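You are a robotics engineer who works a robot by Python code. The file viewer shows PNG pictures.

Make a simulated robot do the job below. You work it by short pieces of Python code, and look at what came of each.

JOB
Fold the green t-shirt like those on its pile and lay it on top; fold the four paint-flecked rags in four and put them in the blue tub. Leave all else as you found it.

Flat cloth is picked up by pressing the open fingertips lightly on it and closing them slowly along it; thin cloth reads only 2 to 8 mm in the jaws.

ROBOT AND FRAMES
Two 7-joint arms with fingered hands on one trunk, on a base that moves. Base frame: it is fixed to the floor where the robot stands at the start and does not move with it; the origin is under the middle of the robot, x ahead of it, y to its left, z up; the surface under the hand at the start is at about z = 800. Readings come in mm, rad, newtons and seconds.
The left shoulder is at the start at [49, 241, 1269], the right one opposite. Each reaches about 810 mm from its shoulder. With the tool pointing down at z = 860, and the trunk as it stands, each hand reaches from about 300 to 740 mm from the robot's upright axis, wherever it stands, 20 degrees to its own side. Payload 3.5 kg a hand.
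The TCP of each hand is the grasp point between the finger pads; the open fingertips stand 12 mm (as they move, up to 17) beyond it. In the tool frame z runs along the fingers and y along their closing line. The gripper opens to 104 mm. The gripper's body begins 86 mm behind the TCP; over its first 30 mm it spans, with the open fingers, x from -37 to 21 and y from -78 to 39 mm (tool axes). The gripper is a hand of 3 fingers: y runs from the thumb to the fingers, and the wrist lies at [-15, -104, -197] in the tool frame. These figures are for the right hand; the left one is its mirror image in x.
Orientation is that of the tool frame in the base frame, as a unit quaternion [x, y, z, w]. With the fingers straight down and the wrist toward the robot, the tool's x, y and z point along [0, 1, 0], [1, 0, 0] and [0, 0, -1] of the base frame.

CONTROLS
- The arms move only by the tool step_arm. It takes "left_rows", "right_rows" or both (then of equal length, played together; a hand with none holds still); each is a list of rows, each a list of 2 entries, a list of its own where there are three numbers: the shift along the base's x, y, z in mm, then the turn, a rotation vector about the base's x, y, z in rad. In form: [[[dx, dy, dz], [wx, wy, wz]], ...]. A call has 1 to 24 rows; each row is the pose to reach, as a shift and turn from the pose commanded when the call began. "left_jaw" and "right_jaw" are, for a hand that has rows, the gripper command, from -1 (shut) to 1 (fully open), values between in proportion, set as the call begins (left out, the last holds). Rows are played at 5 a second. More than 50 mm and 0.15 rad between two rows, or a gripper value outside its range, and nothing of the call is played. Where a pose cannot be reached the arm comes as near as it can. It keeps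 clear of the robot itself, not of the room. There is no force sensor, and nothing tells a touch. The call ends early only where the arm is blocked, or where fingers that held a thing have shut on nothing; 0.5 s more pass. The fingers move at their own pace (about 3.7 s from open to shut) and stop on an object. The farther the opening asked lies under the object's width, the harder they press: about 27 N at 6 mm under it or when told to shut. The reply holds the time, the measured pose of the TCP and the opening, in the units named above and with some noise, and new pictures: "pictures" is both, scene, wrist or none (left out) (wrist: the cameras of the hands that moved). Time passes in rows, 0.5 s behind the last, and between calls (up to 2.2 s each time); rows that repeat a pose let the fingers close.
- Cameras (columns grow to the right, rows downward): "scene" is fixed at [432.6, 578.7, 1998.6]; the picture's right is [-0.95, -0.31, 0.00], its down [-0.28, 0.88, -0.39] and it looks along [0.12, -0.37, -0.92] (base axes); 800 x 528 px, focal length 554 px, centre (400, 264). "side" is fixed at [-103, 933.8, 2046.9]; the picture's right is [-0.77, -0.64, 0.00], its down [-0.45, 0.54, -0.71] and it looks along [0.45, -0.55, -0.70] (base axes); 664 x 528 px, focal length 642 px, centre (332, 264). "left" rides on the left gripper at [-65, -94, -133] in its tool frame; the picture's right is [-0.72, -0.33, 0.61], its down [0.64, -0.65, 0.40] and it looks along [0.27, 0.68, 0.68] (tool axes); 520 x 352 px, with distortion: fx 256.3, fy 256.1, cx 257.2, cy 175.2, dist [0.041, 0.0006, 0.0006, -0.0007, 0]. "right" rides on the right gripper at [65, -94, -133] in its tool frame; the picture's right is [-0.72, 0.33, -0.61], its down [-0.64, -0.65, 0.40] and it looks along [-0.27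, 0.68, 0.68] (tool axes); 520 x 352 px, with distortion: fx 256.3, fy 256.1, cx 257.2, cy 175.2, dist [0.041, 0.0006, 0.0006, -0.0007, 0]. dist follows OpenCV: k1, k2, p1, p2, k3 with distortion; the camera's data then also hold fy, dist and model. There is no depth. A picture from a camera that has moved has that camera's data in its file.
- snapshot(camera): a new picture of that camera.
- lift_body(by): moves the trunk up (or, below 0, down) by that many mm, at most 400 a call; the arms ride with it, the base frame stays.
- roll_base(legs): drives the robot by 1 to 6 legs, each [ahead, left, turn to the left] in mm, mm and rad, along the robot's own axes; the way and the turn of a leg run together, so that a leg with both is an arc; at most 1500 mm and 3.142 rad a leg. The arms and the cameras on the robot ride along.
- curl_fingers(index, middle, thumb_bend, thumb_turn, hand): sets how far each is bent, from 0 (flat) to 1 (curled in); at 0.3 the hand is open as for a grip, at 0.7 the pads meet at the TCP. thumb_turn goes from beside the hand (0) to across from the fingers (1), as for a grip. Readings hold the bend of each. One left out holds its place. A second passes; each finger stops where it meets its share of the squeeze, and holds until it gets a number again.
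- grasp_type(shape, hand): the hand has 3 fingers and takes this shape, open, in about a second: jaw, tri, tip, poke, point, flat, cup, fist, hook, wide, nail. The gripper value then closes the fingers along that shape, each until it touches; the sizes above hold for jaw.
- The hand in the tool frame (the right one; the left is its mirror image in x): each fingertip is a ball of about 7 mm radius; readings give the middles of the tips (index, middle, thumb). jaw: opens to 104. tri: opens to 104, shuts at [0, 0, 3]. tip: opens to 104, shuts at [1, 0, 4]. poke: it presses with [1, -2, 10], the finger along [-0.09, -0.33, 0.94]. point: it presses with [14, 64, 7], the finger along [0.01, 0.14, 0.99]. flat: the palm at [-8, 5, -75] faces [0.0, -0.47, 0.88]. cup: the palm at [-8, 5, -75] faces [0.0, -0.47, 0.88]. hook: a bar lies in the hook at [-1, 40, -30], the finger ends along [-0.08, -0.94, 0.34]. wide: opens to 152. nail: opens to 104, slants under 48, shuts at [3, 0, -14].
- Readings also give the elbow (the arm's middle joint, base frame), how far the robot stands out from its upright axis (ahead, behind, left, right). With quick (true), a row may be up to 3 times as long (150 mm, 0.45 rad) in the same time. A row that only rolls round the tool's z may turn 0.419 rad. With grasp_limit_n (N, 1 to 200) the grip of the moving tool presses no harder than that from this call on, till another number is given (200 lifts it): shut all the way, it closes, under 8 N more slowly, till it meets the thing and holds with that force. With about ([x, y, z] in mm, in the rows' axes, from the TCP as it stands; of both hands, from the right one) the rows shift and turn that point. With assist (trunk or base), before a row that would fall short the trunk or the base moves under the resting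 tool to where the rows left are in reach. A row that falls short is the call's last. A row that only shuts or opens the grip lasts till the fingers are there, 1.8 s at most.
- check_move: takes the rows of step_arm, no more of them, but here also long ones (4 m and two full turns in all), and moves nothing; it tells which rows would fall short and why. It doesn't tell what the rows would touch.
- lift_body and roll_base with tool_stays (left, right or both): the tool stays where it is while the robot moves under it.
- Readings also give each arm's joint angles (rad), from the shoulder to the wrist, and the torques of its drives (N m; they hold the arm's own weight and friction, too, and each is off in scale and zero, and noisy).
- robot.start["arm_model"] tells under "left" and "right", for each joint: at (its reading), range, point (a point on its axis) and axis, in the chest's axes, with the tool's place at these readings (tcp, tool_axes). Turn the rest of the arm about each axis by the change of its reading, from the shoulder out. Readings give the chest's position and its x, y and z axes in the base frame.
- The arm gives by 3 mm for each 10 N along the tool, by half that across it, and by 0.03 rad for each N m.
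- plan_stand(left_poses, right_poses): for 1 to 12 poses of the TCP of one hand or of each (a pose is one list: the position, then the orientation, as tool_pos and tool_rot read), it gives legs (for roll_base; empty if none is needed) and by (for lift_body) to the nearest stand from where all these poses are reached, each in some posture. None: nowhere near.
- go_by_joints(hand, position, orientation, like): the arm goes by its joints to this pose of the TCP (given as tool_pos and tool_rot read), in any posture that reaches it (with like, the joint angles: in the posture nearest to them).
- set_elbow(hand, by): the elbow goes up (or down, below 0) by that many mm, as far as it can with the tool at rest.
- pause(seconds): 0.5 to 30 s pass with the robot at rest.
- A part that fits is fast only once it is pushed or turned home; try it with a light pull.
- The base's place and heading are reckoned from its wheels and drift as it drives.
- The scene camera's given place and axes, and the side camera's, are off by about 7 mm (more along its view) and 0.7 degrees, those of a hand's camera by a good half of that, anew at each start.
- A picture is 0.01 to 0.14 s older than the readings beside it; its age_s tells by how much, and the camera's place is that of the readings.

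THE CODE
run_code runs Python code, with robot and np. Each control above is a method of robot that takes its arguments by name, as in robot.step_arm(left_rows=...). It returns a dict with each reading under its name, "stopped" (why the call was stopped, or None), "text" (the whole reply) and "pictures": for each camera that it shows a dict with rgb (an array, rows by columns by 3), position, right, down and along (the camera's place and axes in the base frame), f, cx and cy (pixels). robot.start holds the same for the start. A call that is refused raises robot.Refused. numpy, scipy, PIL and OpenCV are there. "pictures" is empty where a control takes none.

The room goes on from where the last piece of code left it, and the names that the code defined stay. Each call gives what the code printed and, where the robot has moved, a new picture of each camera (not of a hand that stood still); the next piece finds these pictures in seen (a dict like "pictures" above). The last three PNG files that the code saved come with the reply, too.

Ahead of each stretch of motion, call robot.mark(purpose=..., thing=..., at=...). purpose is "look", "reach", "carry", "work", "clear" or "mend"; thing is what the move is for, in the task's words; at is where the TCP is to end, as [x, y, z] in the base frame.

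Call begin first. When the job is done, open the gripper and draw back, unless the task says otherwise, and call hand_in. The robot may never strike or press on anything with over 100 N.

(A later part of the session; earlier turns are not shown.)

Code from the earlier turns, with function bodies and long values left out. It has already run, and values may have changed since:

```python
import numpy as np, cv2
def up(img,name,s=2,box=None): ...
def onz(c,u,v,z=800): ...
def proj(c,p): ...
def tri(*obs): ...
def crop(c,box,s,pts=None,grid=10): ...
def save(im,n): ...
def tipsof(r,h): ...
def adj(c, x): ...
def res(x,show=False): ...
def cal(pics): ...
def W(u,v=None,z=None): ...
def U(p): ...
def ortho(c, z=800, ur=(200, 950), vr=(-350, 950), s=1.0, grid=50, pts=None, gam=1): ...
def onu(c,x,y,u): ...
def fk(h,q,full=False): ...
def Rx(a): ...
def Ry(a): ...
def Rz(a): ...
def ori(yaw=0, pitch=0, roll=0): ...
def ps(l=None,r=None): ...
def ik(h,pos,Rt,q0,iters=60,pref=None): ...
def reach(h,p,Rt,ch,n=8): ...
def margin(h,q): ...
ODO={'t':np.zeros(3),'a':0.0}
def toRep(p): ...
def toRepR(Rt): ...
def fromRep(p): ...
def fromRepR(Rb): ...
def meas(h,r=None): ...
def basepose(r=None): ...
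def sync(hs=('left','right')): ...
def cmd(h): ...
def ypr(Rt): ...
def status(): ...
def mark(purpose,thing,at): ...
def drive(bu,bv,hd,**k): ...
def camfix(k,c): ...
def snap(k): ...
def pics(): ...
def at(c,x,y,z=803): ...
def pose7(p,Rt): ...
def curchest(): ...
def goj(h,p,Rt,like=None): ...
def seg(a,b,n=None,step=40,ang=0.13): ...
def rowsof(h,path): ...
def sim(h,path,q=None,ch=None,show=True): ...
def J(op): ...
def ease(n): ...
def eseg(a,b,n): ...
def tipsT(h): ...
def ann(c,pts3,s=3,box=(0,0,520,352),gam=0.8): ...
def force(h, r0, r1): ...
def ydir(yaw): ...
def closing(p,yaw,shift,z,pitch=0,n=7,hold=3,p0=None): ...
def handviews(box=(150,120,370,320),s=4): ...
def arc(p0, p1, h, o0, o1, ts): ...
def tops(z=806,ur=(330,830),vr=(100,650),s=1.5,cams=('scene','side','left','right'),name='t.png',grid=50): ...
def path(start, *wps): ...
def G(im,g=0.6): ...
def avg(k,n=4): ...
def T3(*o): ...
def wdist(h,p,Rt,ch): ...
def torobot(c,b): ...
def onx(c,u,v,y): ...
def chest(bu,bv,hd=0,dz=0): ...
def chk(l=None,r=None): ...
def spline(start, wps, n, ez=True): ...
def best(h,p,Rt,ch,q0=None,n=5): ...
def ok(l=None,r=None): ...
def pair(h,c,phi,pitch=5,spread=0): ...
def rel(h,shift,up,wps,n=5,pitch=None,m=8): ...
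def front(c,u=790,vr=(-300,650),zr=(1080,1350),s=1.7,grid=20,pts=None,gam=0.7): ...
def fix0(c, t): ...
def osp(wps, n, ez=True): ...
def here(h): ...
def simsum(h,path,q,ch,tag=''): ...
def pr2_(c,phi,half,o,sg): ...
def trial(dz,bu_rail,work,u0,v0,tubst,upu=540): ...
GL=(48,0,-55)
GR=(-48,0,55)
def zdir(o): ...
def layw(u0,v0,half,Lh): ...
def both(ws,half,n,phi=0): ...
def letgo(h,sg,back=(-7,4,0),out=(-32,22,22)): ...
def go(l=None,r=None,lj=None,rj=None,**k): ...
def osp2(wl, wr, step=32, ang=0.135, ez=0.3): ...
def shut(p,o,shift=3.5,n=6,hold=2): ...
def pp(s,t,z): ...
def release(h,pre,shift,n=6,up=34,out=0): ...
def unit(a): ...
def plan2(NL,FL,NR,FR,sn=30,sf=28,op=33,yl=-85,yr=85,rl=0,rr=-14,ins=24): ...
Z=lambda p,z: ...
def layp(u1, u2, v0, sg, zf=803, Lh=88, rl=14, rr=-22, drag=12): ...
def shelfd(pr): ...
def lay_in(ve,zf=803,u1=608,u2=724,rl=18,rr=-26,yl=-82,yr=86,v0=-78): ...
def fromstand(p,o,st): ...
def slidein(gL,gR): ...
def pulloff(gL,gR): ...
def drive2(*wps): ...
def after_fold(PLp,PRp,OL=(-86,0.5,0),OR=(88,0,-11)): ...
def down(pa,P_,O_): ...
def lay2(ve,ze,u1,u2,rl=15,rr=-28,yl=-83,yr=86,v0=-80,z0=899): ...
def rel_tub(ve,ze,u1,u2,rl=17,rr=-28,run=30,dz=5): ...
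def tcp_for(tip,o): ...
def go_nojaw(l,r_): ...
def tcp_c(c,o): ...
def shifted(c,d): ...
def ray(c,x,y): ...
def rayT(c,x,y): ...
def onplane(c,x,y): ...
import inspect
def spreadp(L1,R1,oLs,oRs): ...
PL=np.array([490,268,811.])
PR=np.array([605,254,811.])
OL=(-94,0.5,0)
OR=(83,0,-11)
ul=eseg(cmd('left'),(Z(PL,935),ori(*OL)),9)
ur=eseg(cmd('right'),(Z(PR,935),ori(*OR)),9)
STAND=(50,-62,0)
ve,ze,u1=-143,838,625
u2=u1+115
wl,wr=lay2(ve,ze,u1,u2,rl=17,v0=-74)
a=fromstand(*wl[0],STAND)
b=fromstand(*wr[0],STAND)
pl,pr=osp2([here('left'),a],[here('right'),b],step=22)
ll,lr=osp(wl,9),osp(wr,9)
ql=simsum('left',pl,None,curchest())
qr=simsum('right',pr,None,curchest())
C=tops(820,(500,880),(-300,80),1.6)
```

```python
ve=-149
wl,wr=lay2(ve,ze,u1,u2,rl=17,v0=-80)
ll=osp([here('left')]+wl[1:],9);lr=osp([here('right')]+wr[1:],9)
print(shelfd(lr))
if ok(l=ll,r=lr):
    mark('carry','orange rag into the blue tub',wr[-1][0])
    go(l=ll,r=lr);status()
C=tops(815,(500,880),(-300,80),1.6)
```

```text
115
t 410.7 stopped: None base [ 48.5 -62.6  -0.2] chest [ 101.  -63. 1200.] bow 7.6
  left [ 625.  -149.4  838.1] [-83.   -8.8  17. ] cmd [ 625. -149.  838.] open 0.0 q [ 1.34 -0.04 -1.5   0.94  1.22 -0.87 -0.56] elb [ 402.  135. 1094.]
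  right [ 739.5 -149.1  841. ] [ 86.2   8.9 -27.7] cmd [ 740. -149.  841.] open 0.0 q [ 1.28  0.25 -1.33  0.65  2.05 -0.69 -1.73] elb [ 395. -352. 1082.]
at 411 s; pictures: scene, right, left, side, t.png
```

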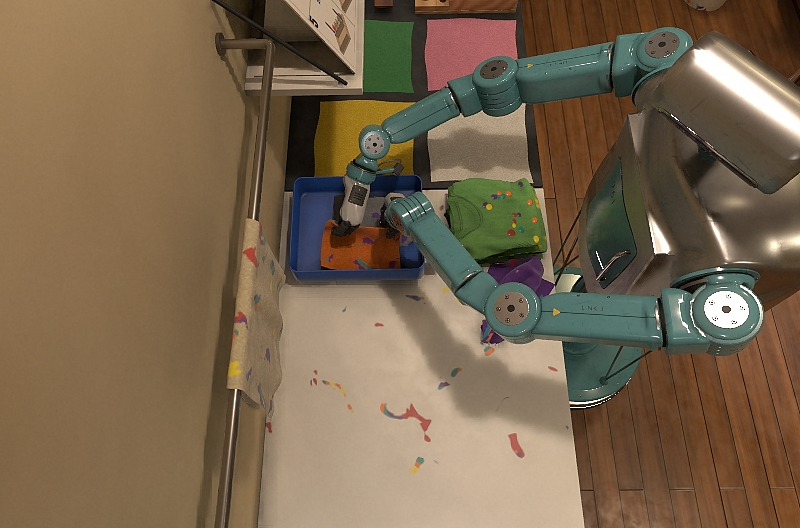

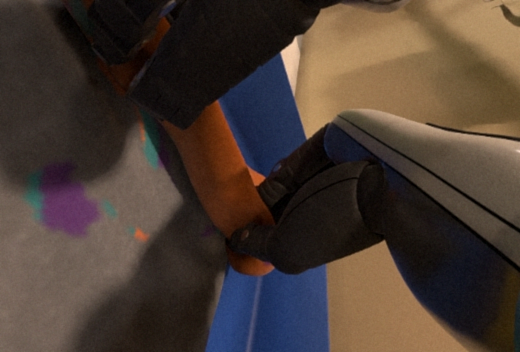

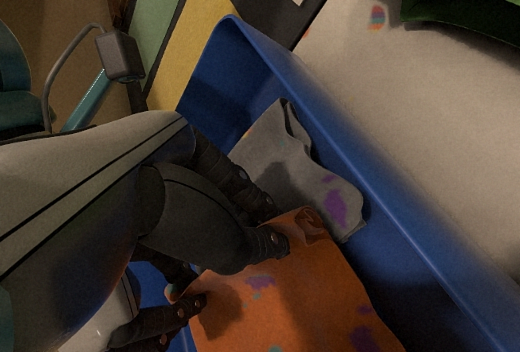

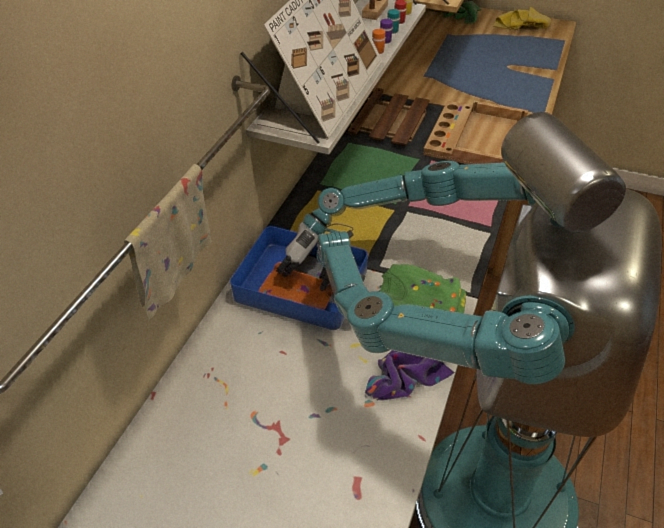

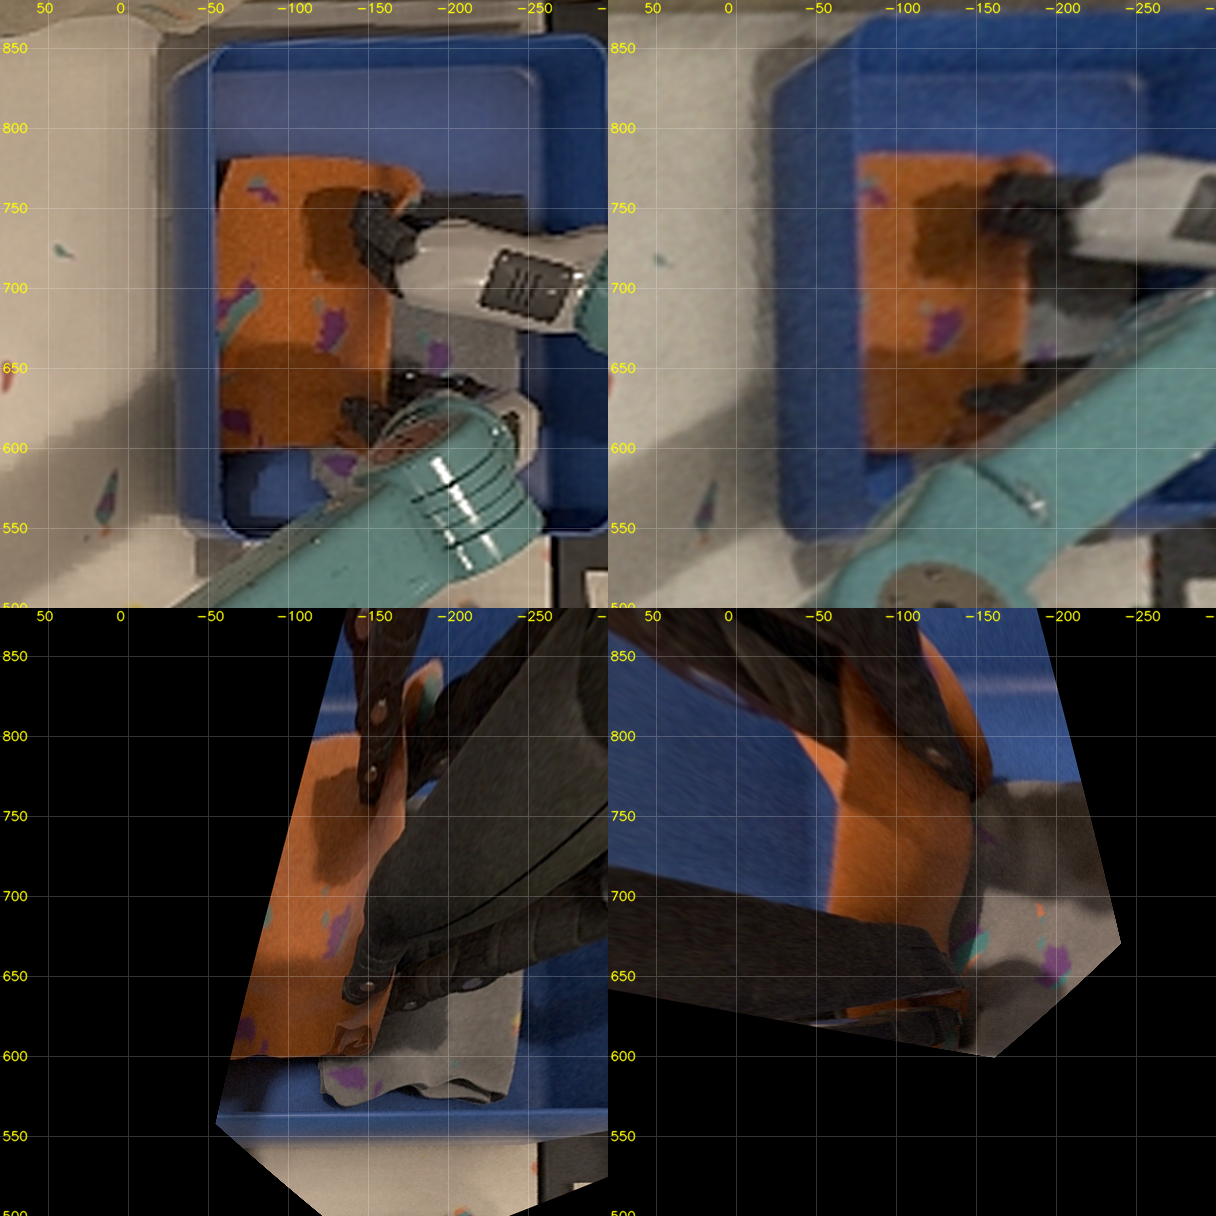

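```python
pl,pr=rel_tub(ve,ze,u1,u2)
print(len(pl),shelfd(pr))
if ok(l=pl,r=pr):
    mark('clear','orange rag in the blue tub',pr[-1][0])
    go(l=pl,r=pr,lj=28,rj=28);status()
C=tops(818,(500,880),(-300,80),1.6)
```

```text
12 62
t 414.0 stopped: None base [ 48.5 -62.6  -0.2] chest [ 101.  -63. 1200.] bow 7.6
  left [ 592.6 -162.9  927.6] [-82.1  -5.   16.8] cmd [ 593. -163.  928.] open 27.2 q [ 1.47  0.07 -1.47  1.31  1.18 -0.99 -0.28] elb [ 417.  170. 1130.]
  right [ 707.5 -161.9  930.7] [ 86.    5.2 -28. ] cmd [ 708.  -163.   930.5] open 27.9 q [ 1.51  0.52 -1.57  1.21  1.84 -0.62 -1.18] elb [ 390. -429. 1145.]
at 414 s; pictures: scene, right, left, side, t.png
```

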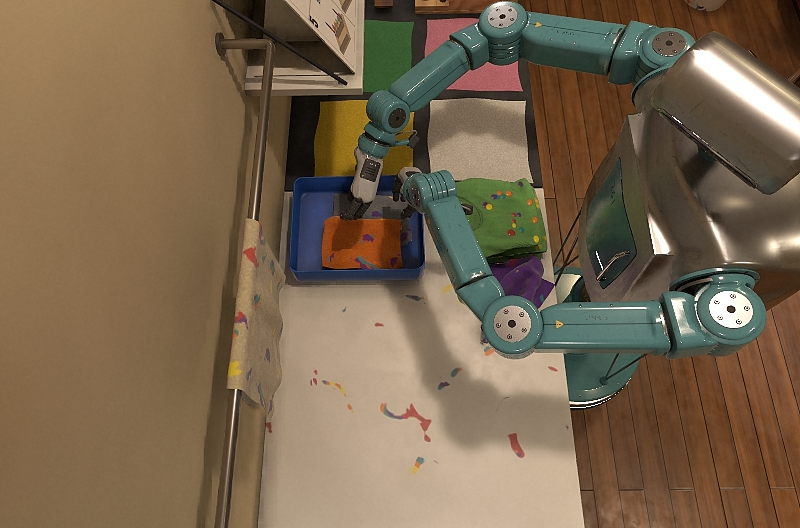

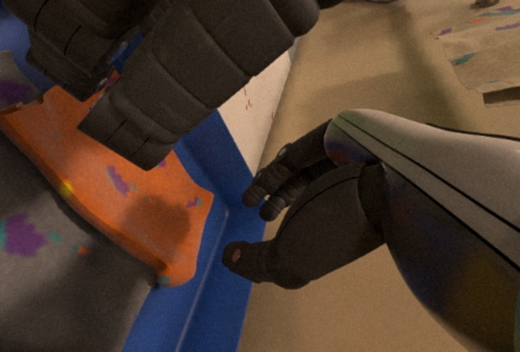

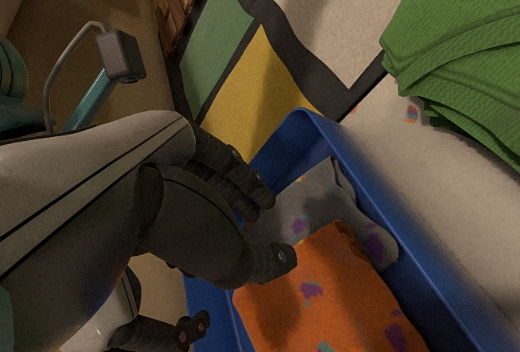

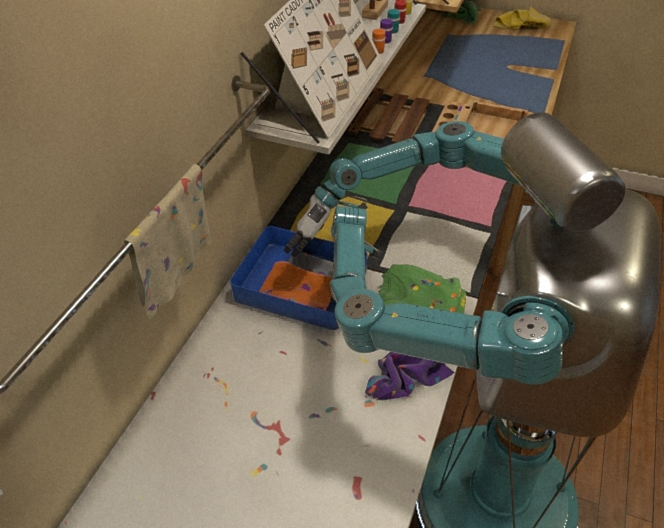

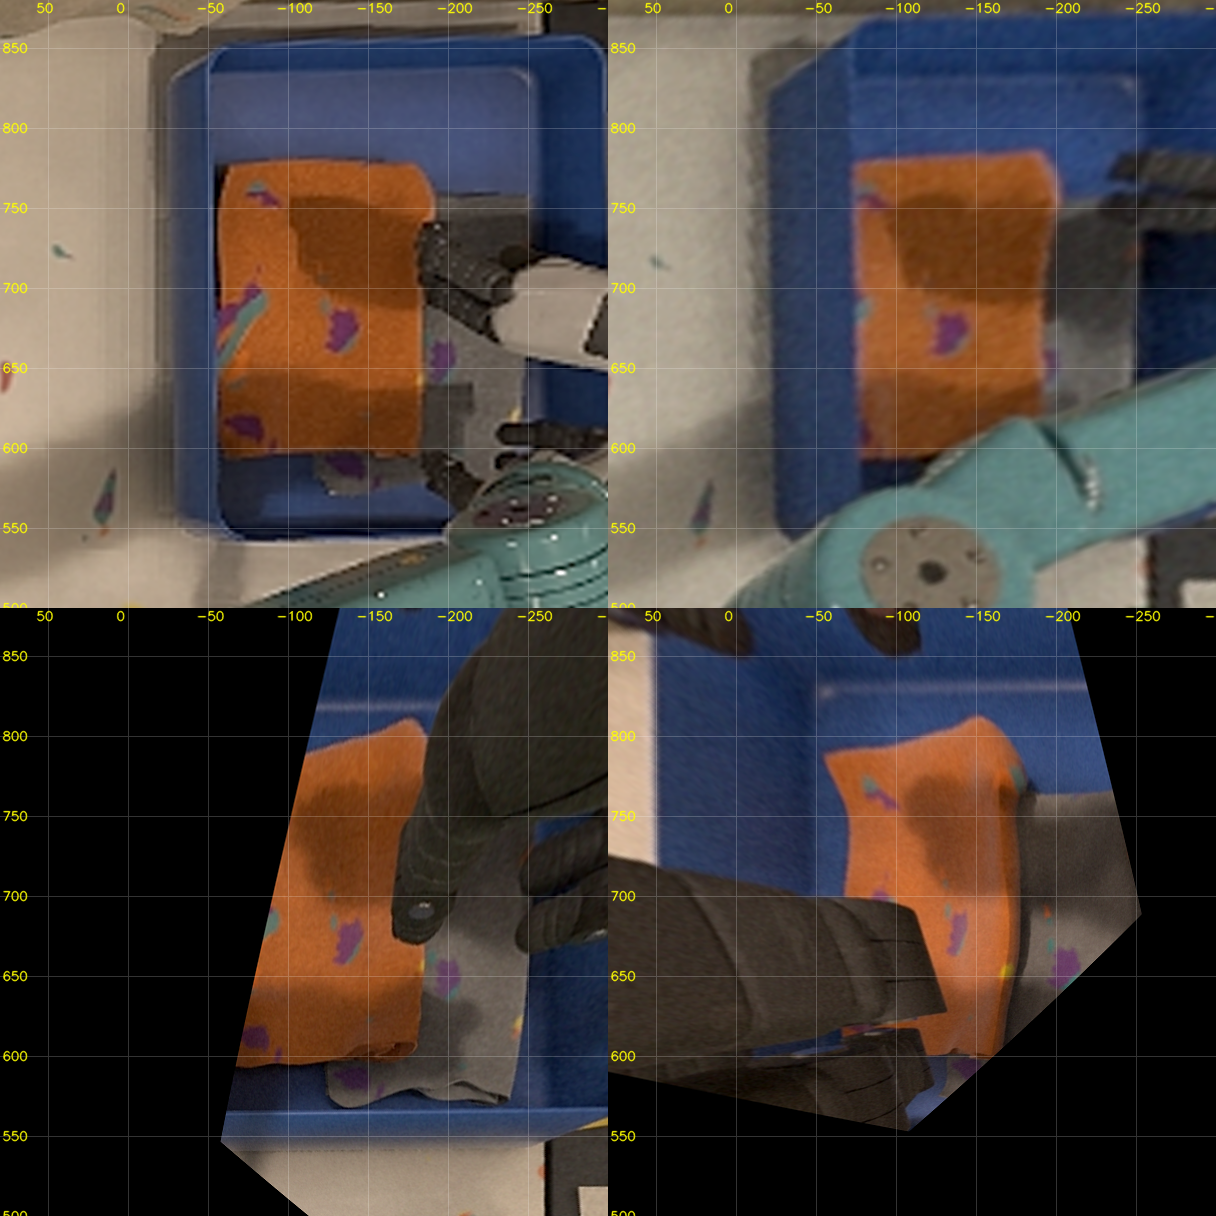

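```python
mark('reach','cream rag on the rail',(777,93,1138))
r=drive(20,197,0);status()
def hpts(h,p,R):
    s=1 if h=='right' else -1
    P=np.array([[0,0,0],[0,30,-5],[0,-30,-5],[0,45,-50],[0,-40,-60],[0,-10,-100],[-8*s,-55,-145],[-15*s,-104,-197],[65*s,-94,-133]],float)
    return p+P@R.T
def hdist(pl,pr):
    n=max(len(pl),len(pr));pl=list(pl)+[pl[-1]]*(n-len(pl));pr=list(pr)+[pr[-1]]*(n-len(pr))
    return [int(np.linalg.norm(hpts('left',*a)[:,None]-hpts('right',*b)[None],axis=2).min()) for a,b in zip(pl,pr)]
wl=[here('left'),([560,215,1010],(-35,-3,-2)),([640,305,1120],(20,0,-38)),([706,311,1170],GL)]
wr=[here('right'),([655,70,1010],(38,3,0)),([665,60,1120],(-20,0,38)),([700,82,1170],GR)]
pl,pr=osp2(wl,wr,step=36)
print(len(pl),hdist(pl,pr),ok(l=pl,r=pr))
simsum('left',pl,None,curchest());simsum('right',pr,None,curchest())
```

```text
t 416.2 stopped: None base [ 28.2 195.3  -0.6] chest [  74.  194. 1200.] bow 7.6
  left [566.2  93.7 928.2] [-82.1  -5.   16.8] cmd [566.2  93.7 928.2] open 27.2 q [ 1.47  0.07 -1.46  1.31  1.18 -0.99 -0.28] elb [ 391.  426. 1130.]
  right [681.2  94.6 930.7] [ 85.9   4.9 -28.1] cmd [681.2  94.6 930.7] open 27.9 q [ 1.51  0.52 -1.57  1.21  1.83 -0.62 -1.18] elb [ 363. -173. 1145.]
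22 [65, 76, 75, 79, 87, 94, 106, 125, 147, 171, 189, 204, 216, 227, 234, 234, 230, 224, 216, 207, 198, 185] True
 left err 0 margin 0.51 at 0 / 22 [ 1.48  0.11 -1.46  1.36  1.16 -1.02 -0.17] end [ 1.49  0.51 -1.03  1.68  0.49 -1.41  2.13] elbow zmin [ 392.  439. 1134.]
 right err 0 margin 0.44 at 21 / 22 [ 2.03  0.57 -1.77  1.69  0.77 -1.12  2.56] end [ 2.03  0.57 -1.77  1.69  0.77 -1.12  2.56] elbow zmin [ 364. -176. 1158.]
at 416 s; pictures: scene, right, left, side
```

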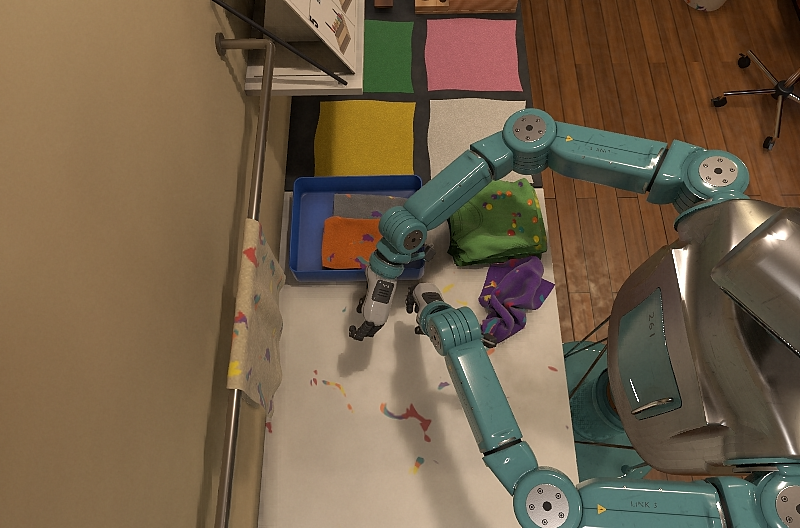

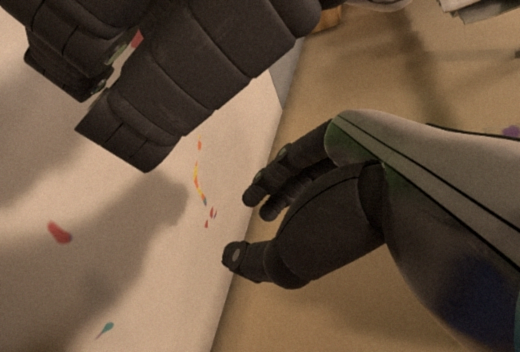

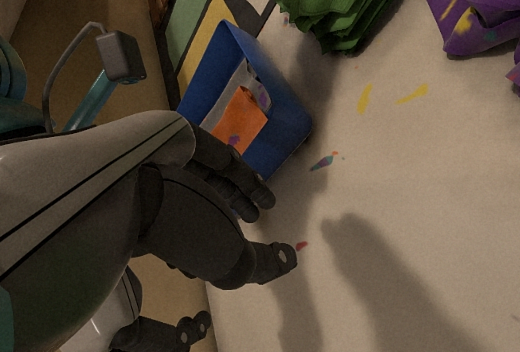

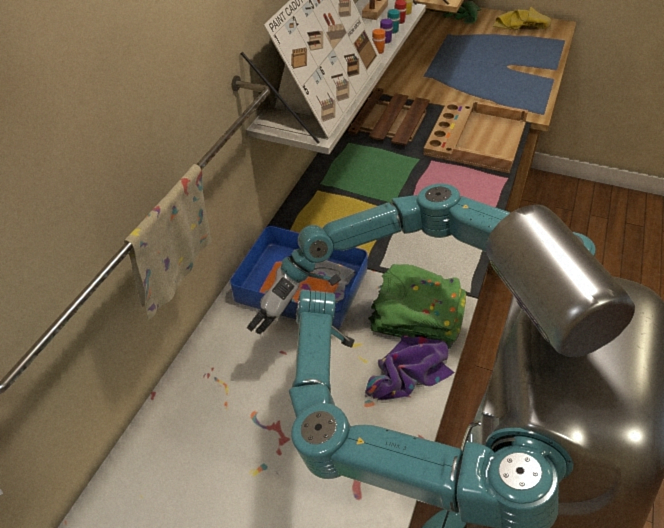

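```python
go(l=pl,r=pr,lj=40,rj=40);status()
C={k:avg(k,2) for k in ('scene','side','left','right')}
cs=[(798,311,1121),(788,82,1123)]
ims=[]
for k in ('left','right'):
    im=cv2.resize(G(C[k]['rgb'],0.8),None,fx=2,fy=2,interpolation=cv2.INTER_CUBIC)
    for p in cs:
        x,y=proj(C[k],W(*p)); cv2.circle(im,(int(x*2),int(y*2)),3,(255,0,0),-1)
    ims.append(im)
save(np.vstack(ims),'a.png')
save(np.hstack([front(C[k],792,(20,380),(1080,1330),2.4) for k in ('left','right')]),'b.png')
```

```text
t 421.5 stopped: None base [ 28.1 195.8  -0.6] chest [  74.  194. 1200.] bow 7.6
  left [ 706.3  311.5 1170. ] [ 48.   -0.1 -55.1] cmd [ 706.  311. 1170.] open 37.8 q [ 1.48  0.5  -1.01  1.68  0.47 -1.42  2.11] elb [ 368.  558. 1150.]
  right [ 699.8   81.2 1169.4] [-48.2  -0.2  55.2] cmd [ 700.   82. 1170.] open 38.9 q [ 2.    0.58 -1.73  1.7   0.75 -1.14  2.54] elb [ 350. -189. 1270.]
at 422 s; pictures: scene, right, left, side, a.png, b.png
```

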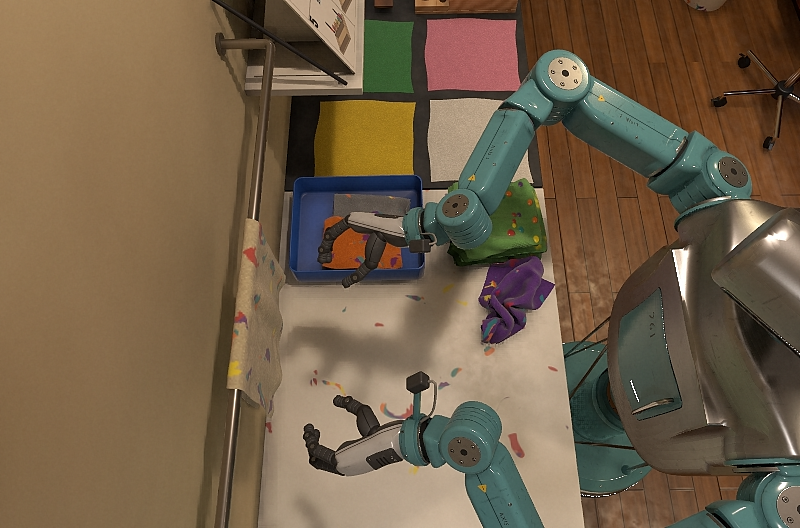

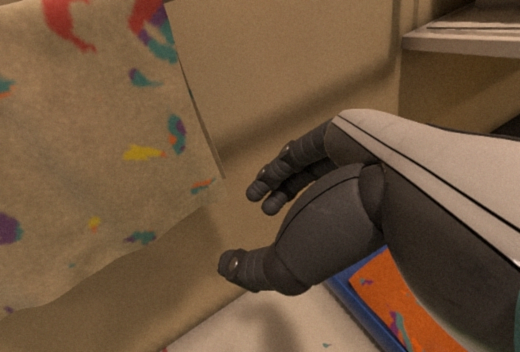

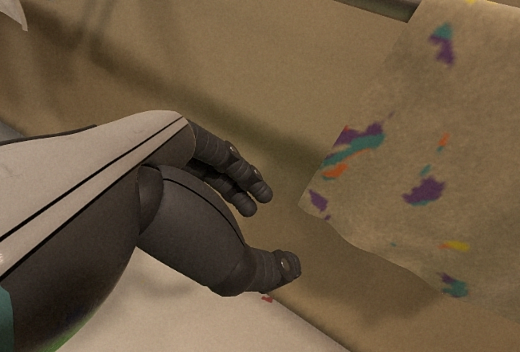

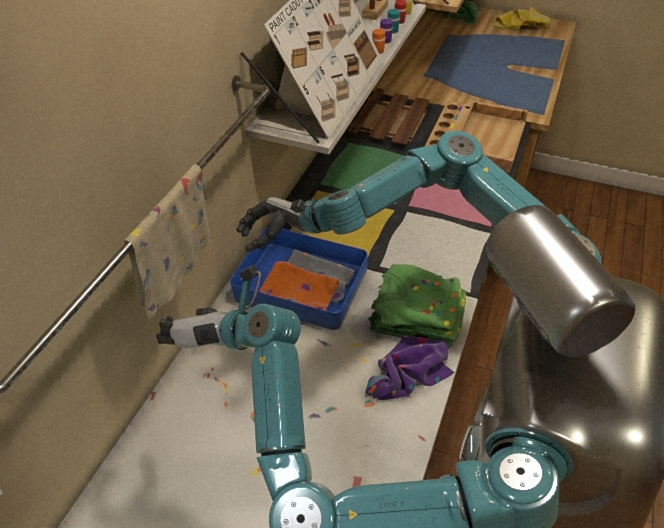

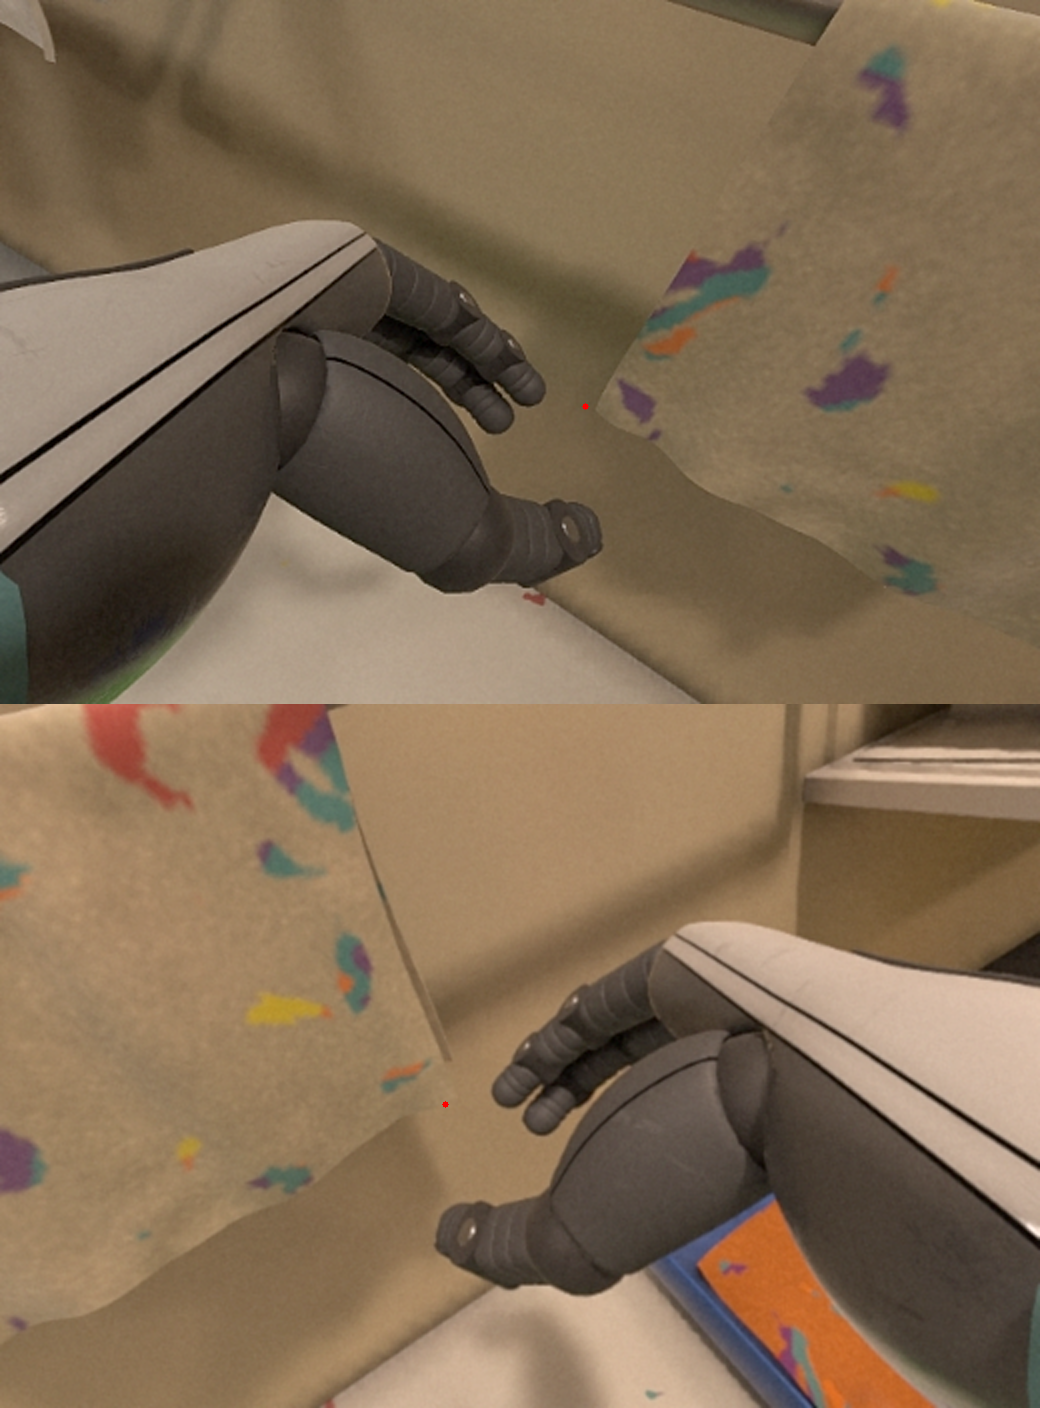

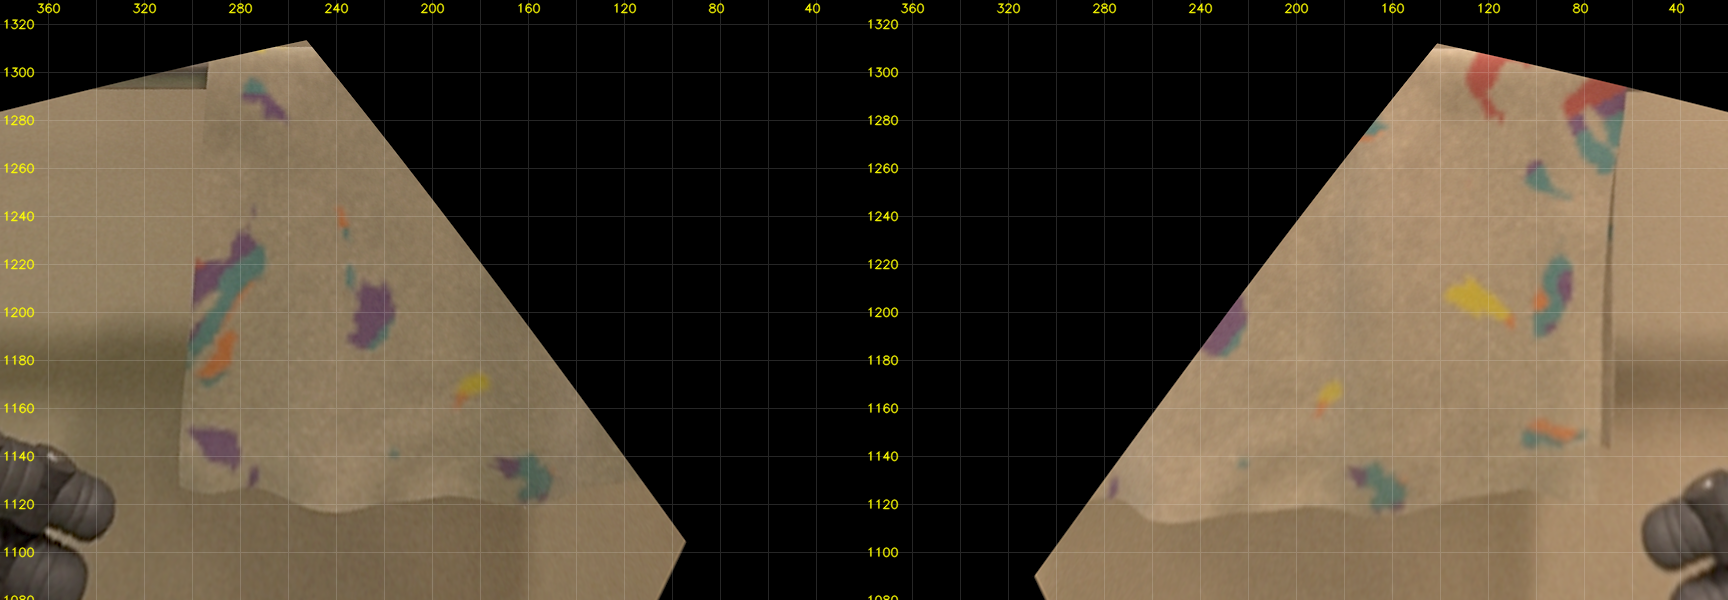

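```python
C={k:avg(k,6) for k in ('scene','side','left','right')}
def enh(im,box,s,lo=2,hi=98):
    sub=im[box[1]:box[3],box[0]:box[2]].astype(float)
    a,b=np.percentile(sub,lo,axis=(0,1)),np.percentile(sub,hi,axis=(0,1))
    return crop(np.clip((im.astype(float)-a)/(b-a)*255,0,255).astype(np.uint8),box,s)
save(np.hstack([enh(C['left']['rgb'],(280,150,370,240),7,15,99),enh(C['right']['rgb'],(165,150,245,240),7,8,99)]),'a.png')
save(np.hstack([enh(C['scene']['rgb'],(225,210,305,430),4),enh(C['side']['rgb'],(115,150,235,370),4)]),'b.png')
```

```text
at 422 s; pictures: a.png, b.png
```

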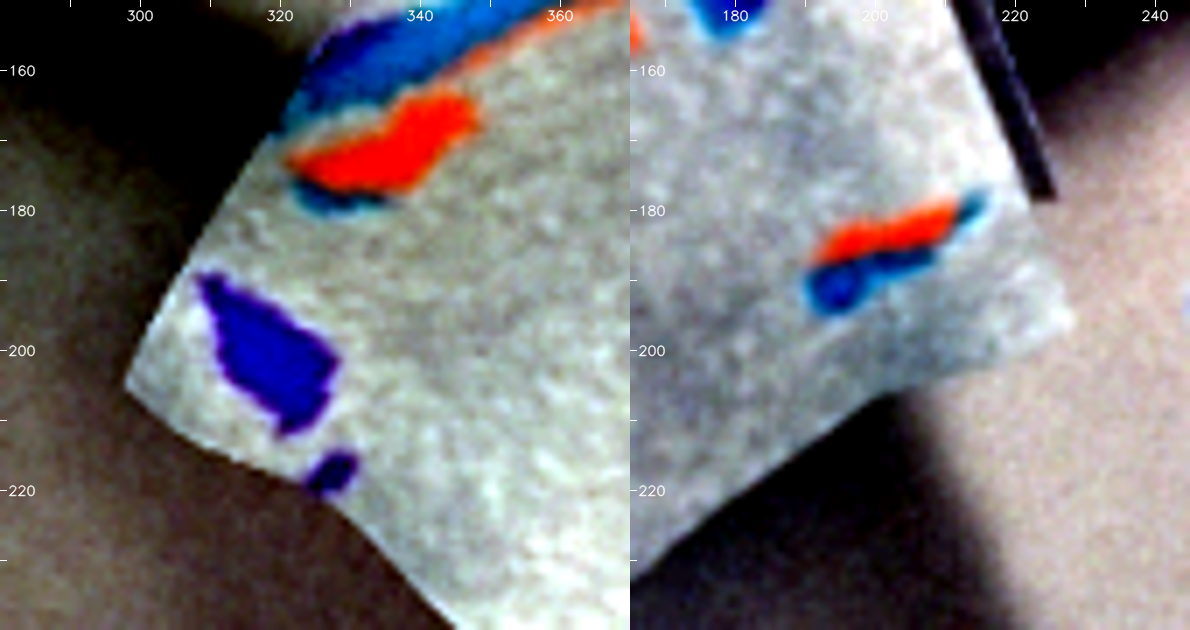

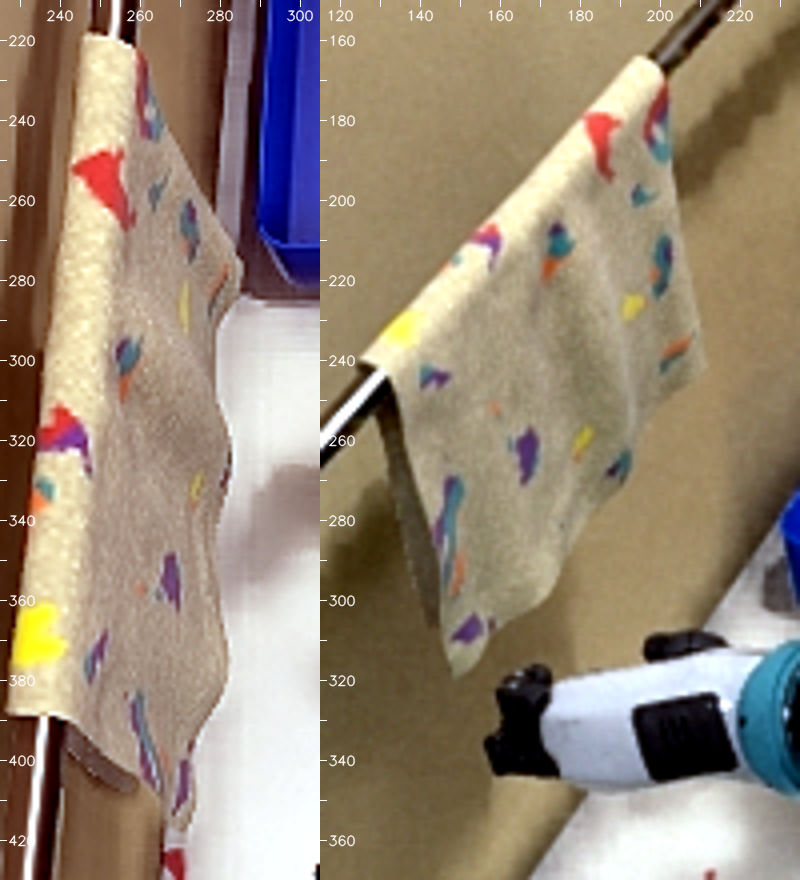

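```python
print('L',T3((C['left'],297.7,204.8),(C['scene'],268.5,418),(C['side'],149,319.5)),T3((C['left'],297.7,204.8),(C['side'],149,319.5)))
print('Lspot',T3((C['left'],318.5,201),(C['scene'],270.5,407),(C['side'],152.5,307.5)))
print('R',T3((C['right'],229,196),(C['scene'],286,275.5),(C['side'],211.5,242)),T3((C['right'],229,196),(C['side'],211.5,242)))
print('Rdash',T3((C['right'],202,185.5),(C['scene'],279.7,283),(C['side'],204,238)))
print('Lback',T3((C['scene'],257,408),(C['side'],144,307)))
print('Rback',[onu(C['right'],226,178.5,u) for u in (800,810,820)])
print('mid',T3((C['left'],455,286),(C['right'],141,237.5),(C['side'],190,266.5)))
print(ODO)
```

```text
L (array([ 797.7,  308.6, 1119.7]), [3.8, 2.8, 2.5]) (array([ 798.1,  306.9, 1119. ]), [2.8, 2.8])
Lspot (array([ 792.4,  294. , 1140.9]), [5.6, 4.0, 1.8])
R (array([ 790.8,   75.8, 1119.8]), [2.5, 1.9, 0.8]) (array([ 793.2,   73.9, 1118.1]), [1.3, 1.3])
Rdash (array([ 793.7,   96.7, 1146.2]), [3.3, 4.0, 0.8])
Lback (array([ 811.9,  297.6, 1135.1]), [1.5, 1.5])
Rback [array([ 800.  ,   68.11, 1136.98]), array([ 810.  ,   66.52, 1129.65]), array([ 820.  ,   64.94, 1122.31])]
mid (array([ 788.3,  164.6, 1132.3]), [3.7, 1.3, 2.8])
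{'t': array([-3., -4.,  0.]), 'a': 0.0}
at 422 s; pictures: none, as the robot has not moved
```

```python
cL=onu(C['left'],297.7,204.8,797);cR=onu(C['right'],229,196,791);print(cL,cR)
gL=cL+[-5,-11,14];gR=cR+[-2,11,14];print(gL,gR)
pl,pr=slidein(gL,gR)
if ok(l=pl,r=pr):
    mark('reach','cream rag, lower corners',gR)
    go(l=pl,r=pr);status()
C={k:avg(k,3) for k in ('scene','side','left','right')}
save(np.hstack([enh(C['left']['rgb'],(210,130,360,290),4.5,3,99),enh(C['right']['rgb'],(160,130,310,290),4.5,3,99)]),'a.png')
save(np.hstack([enh(C['scene']['rgb'],(225,210,325,450),3.6),enh(C['side']['rgb'],(115,150,255,390),3.6)]),'b.png')
```

```text
[ 797.    305.4  1123.37] [ 791.     73.78 1121.38]
[ 792.    294.4  1137.37] [ 789.     84.78 1135.38]
t 423.6 stopped: None base [ 28.1 195.7  -0.6] chest [  74.  194. 1200.] bow 7.6
  left [ 791.7  294.5 1137.4] [ 48.   -0.1 -54.9] cmd [ 792.   294.4 1137.4] open 37.8 q [ 1.51  0.3  -1.05  1.19  0.43 -1.12  2.01] elb [ 388.  499. 1154.]
  right [ 789.3   84.3 1134.9] [-48.2  -0.2  55.2] cmd [ 789.    84.8 1135.4] open 38.9 q [ 1.87  0.38 -1.73  1.2   0.77 -0.89  2.38] elb [ 379. -133. 1241.]
at 424 s; pictures: scene, right, left, side, a.png, b.png
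```

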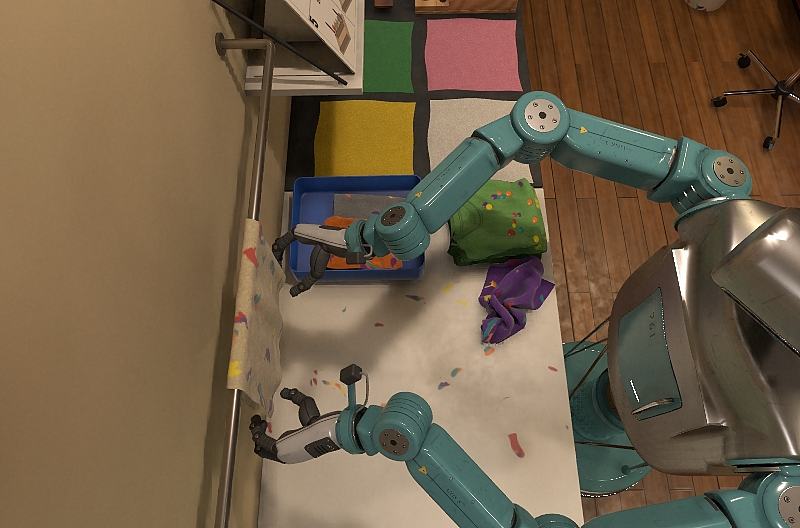

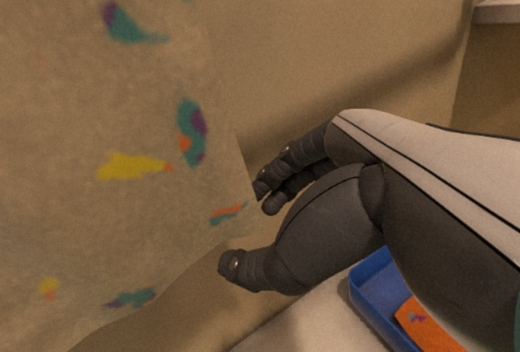

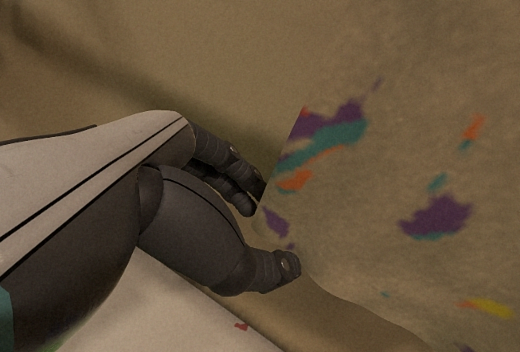

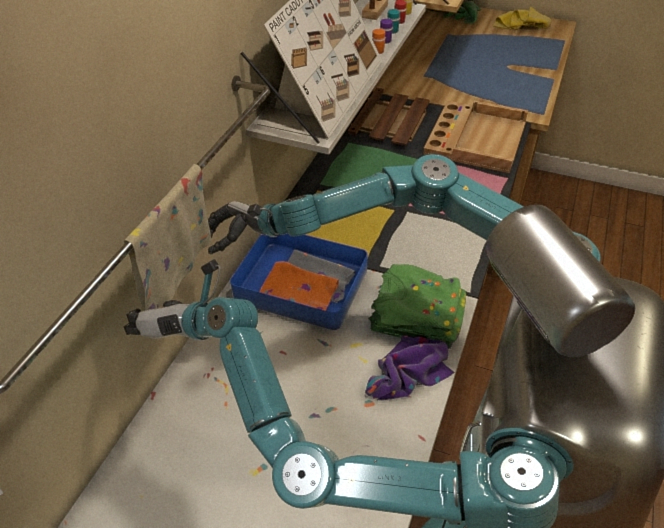

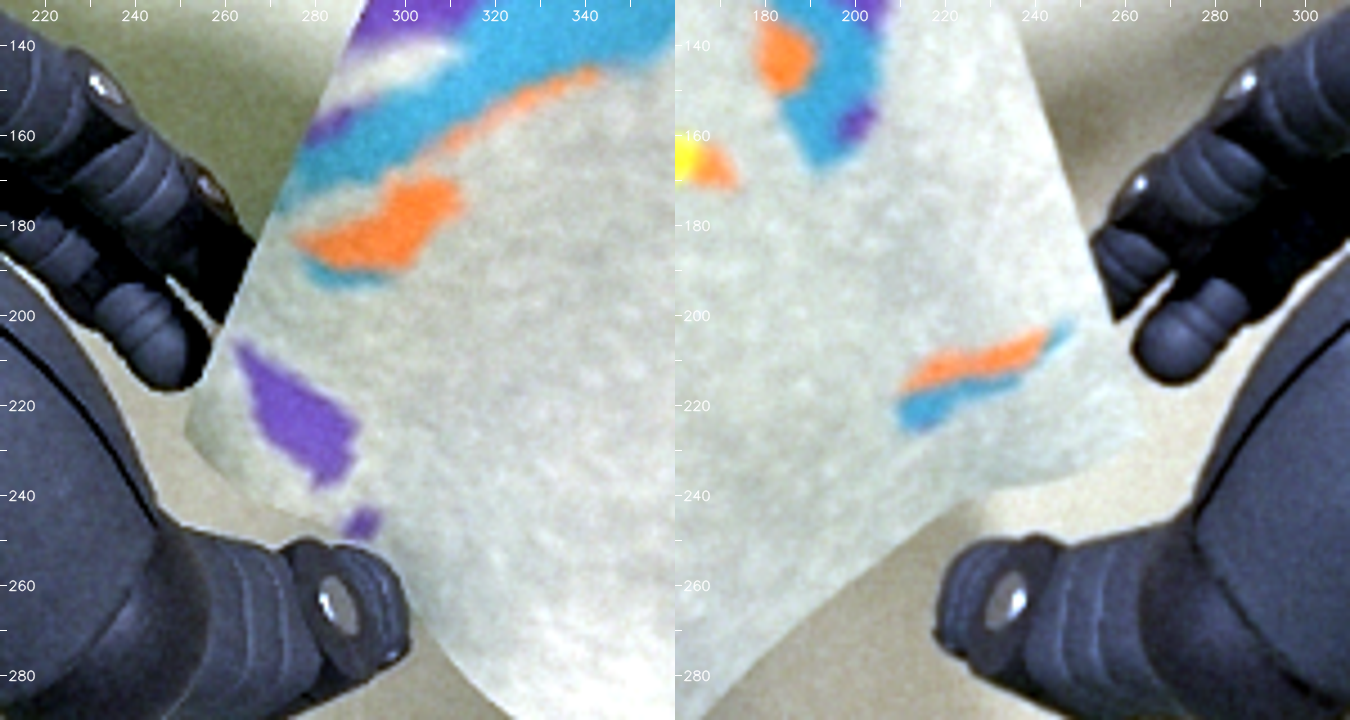

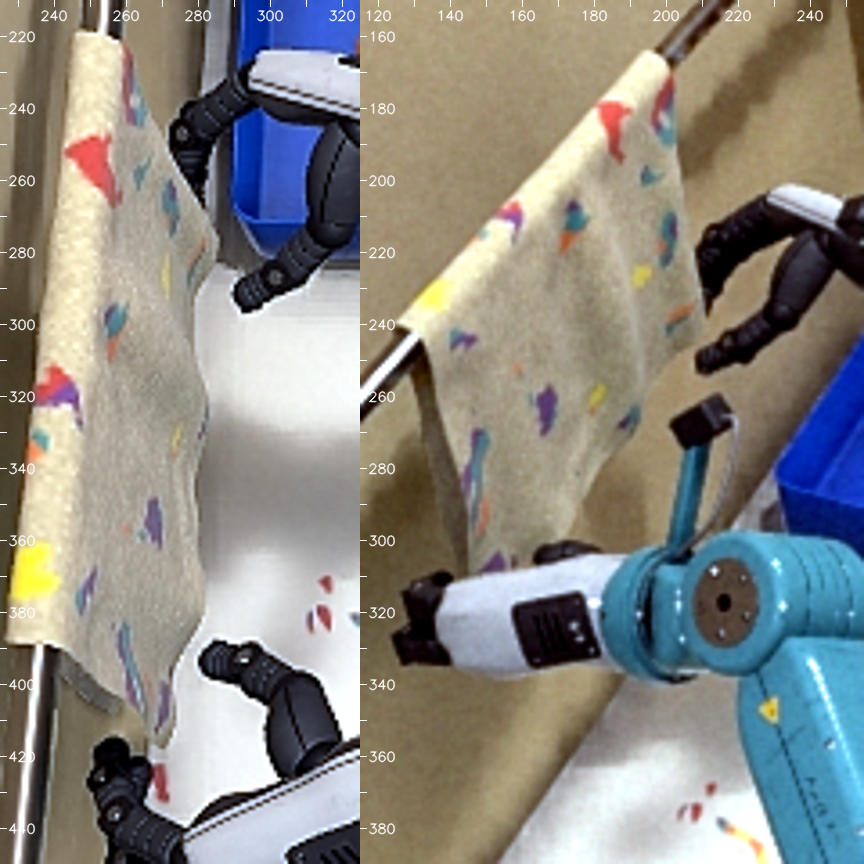

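```python
gL2=gL+[-2,-1,0];gR2=gR+[-1,1,0]
go(l=[(gL2,ori(*GL))]*8,r=[(gR2,ori(*GR))]*8,lj=0,rj=0);status()
C={k:avg(k,3) for k in ('scene','side','left','right')}
save(np.hstack([enh(C['left']['rgb'],(210,130,360,290),4.5,3,99),enh(C['right']['rgb'],(160,130,310,290),4.5,3,99)]),'a.png')
save(np.hstack([enh(C['scene']['rgb'],(225,210,325,450),3.6),enh(C['side']['rgb'],(115,150,255,390),3.6)]),'b.png')
```

```text
t 425.8 stopped: None base [ 28.1 195.7  -0.6] chest [  74.  194. 1200.] bow 7.6
  left [ 789.8  293.3 1137.3] [ 48.   -0.1 -55.1] cmd [ 790.   293.4 1137.4] open 0.0 q [ 1.5   0.3  -1.05  1.2   0.42 -1.13  2.02] elb [ 388.  500. 1153.]
  right [ 788.2   84.5 1134.7] [-48.2  -0.2  55.2] cmd [ 788.    85.8 1135.4] open 0.0 q [ 1.87  0.38 -1.73  1.21  0.77 -0.9   2.38] elb [ 379. -134. 1241.]
at 427 s; pictures: scene, right, left, side, a.png, b.png
```

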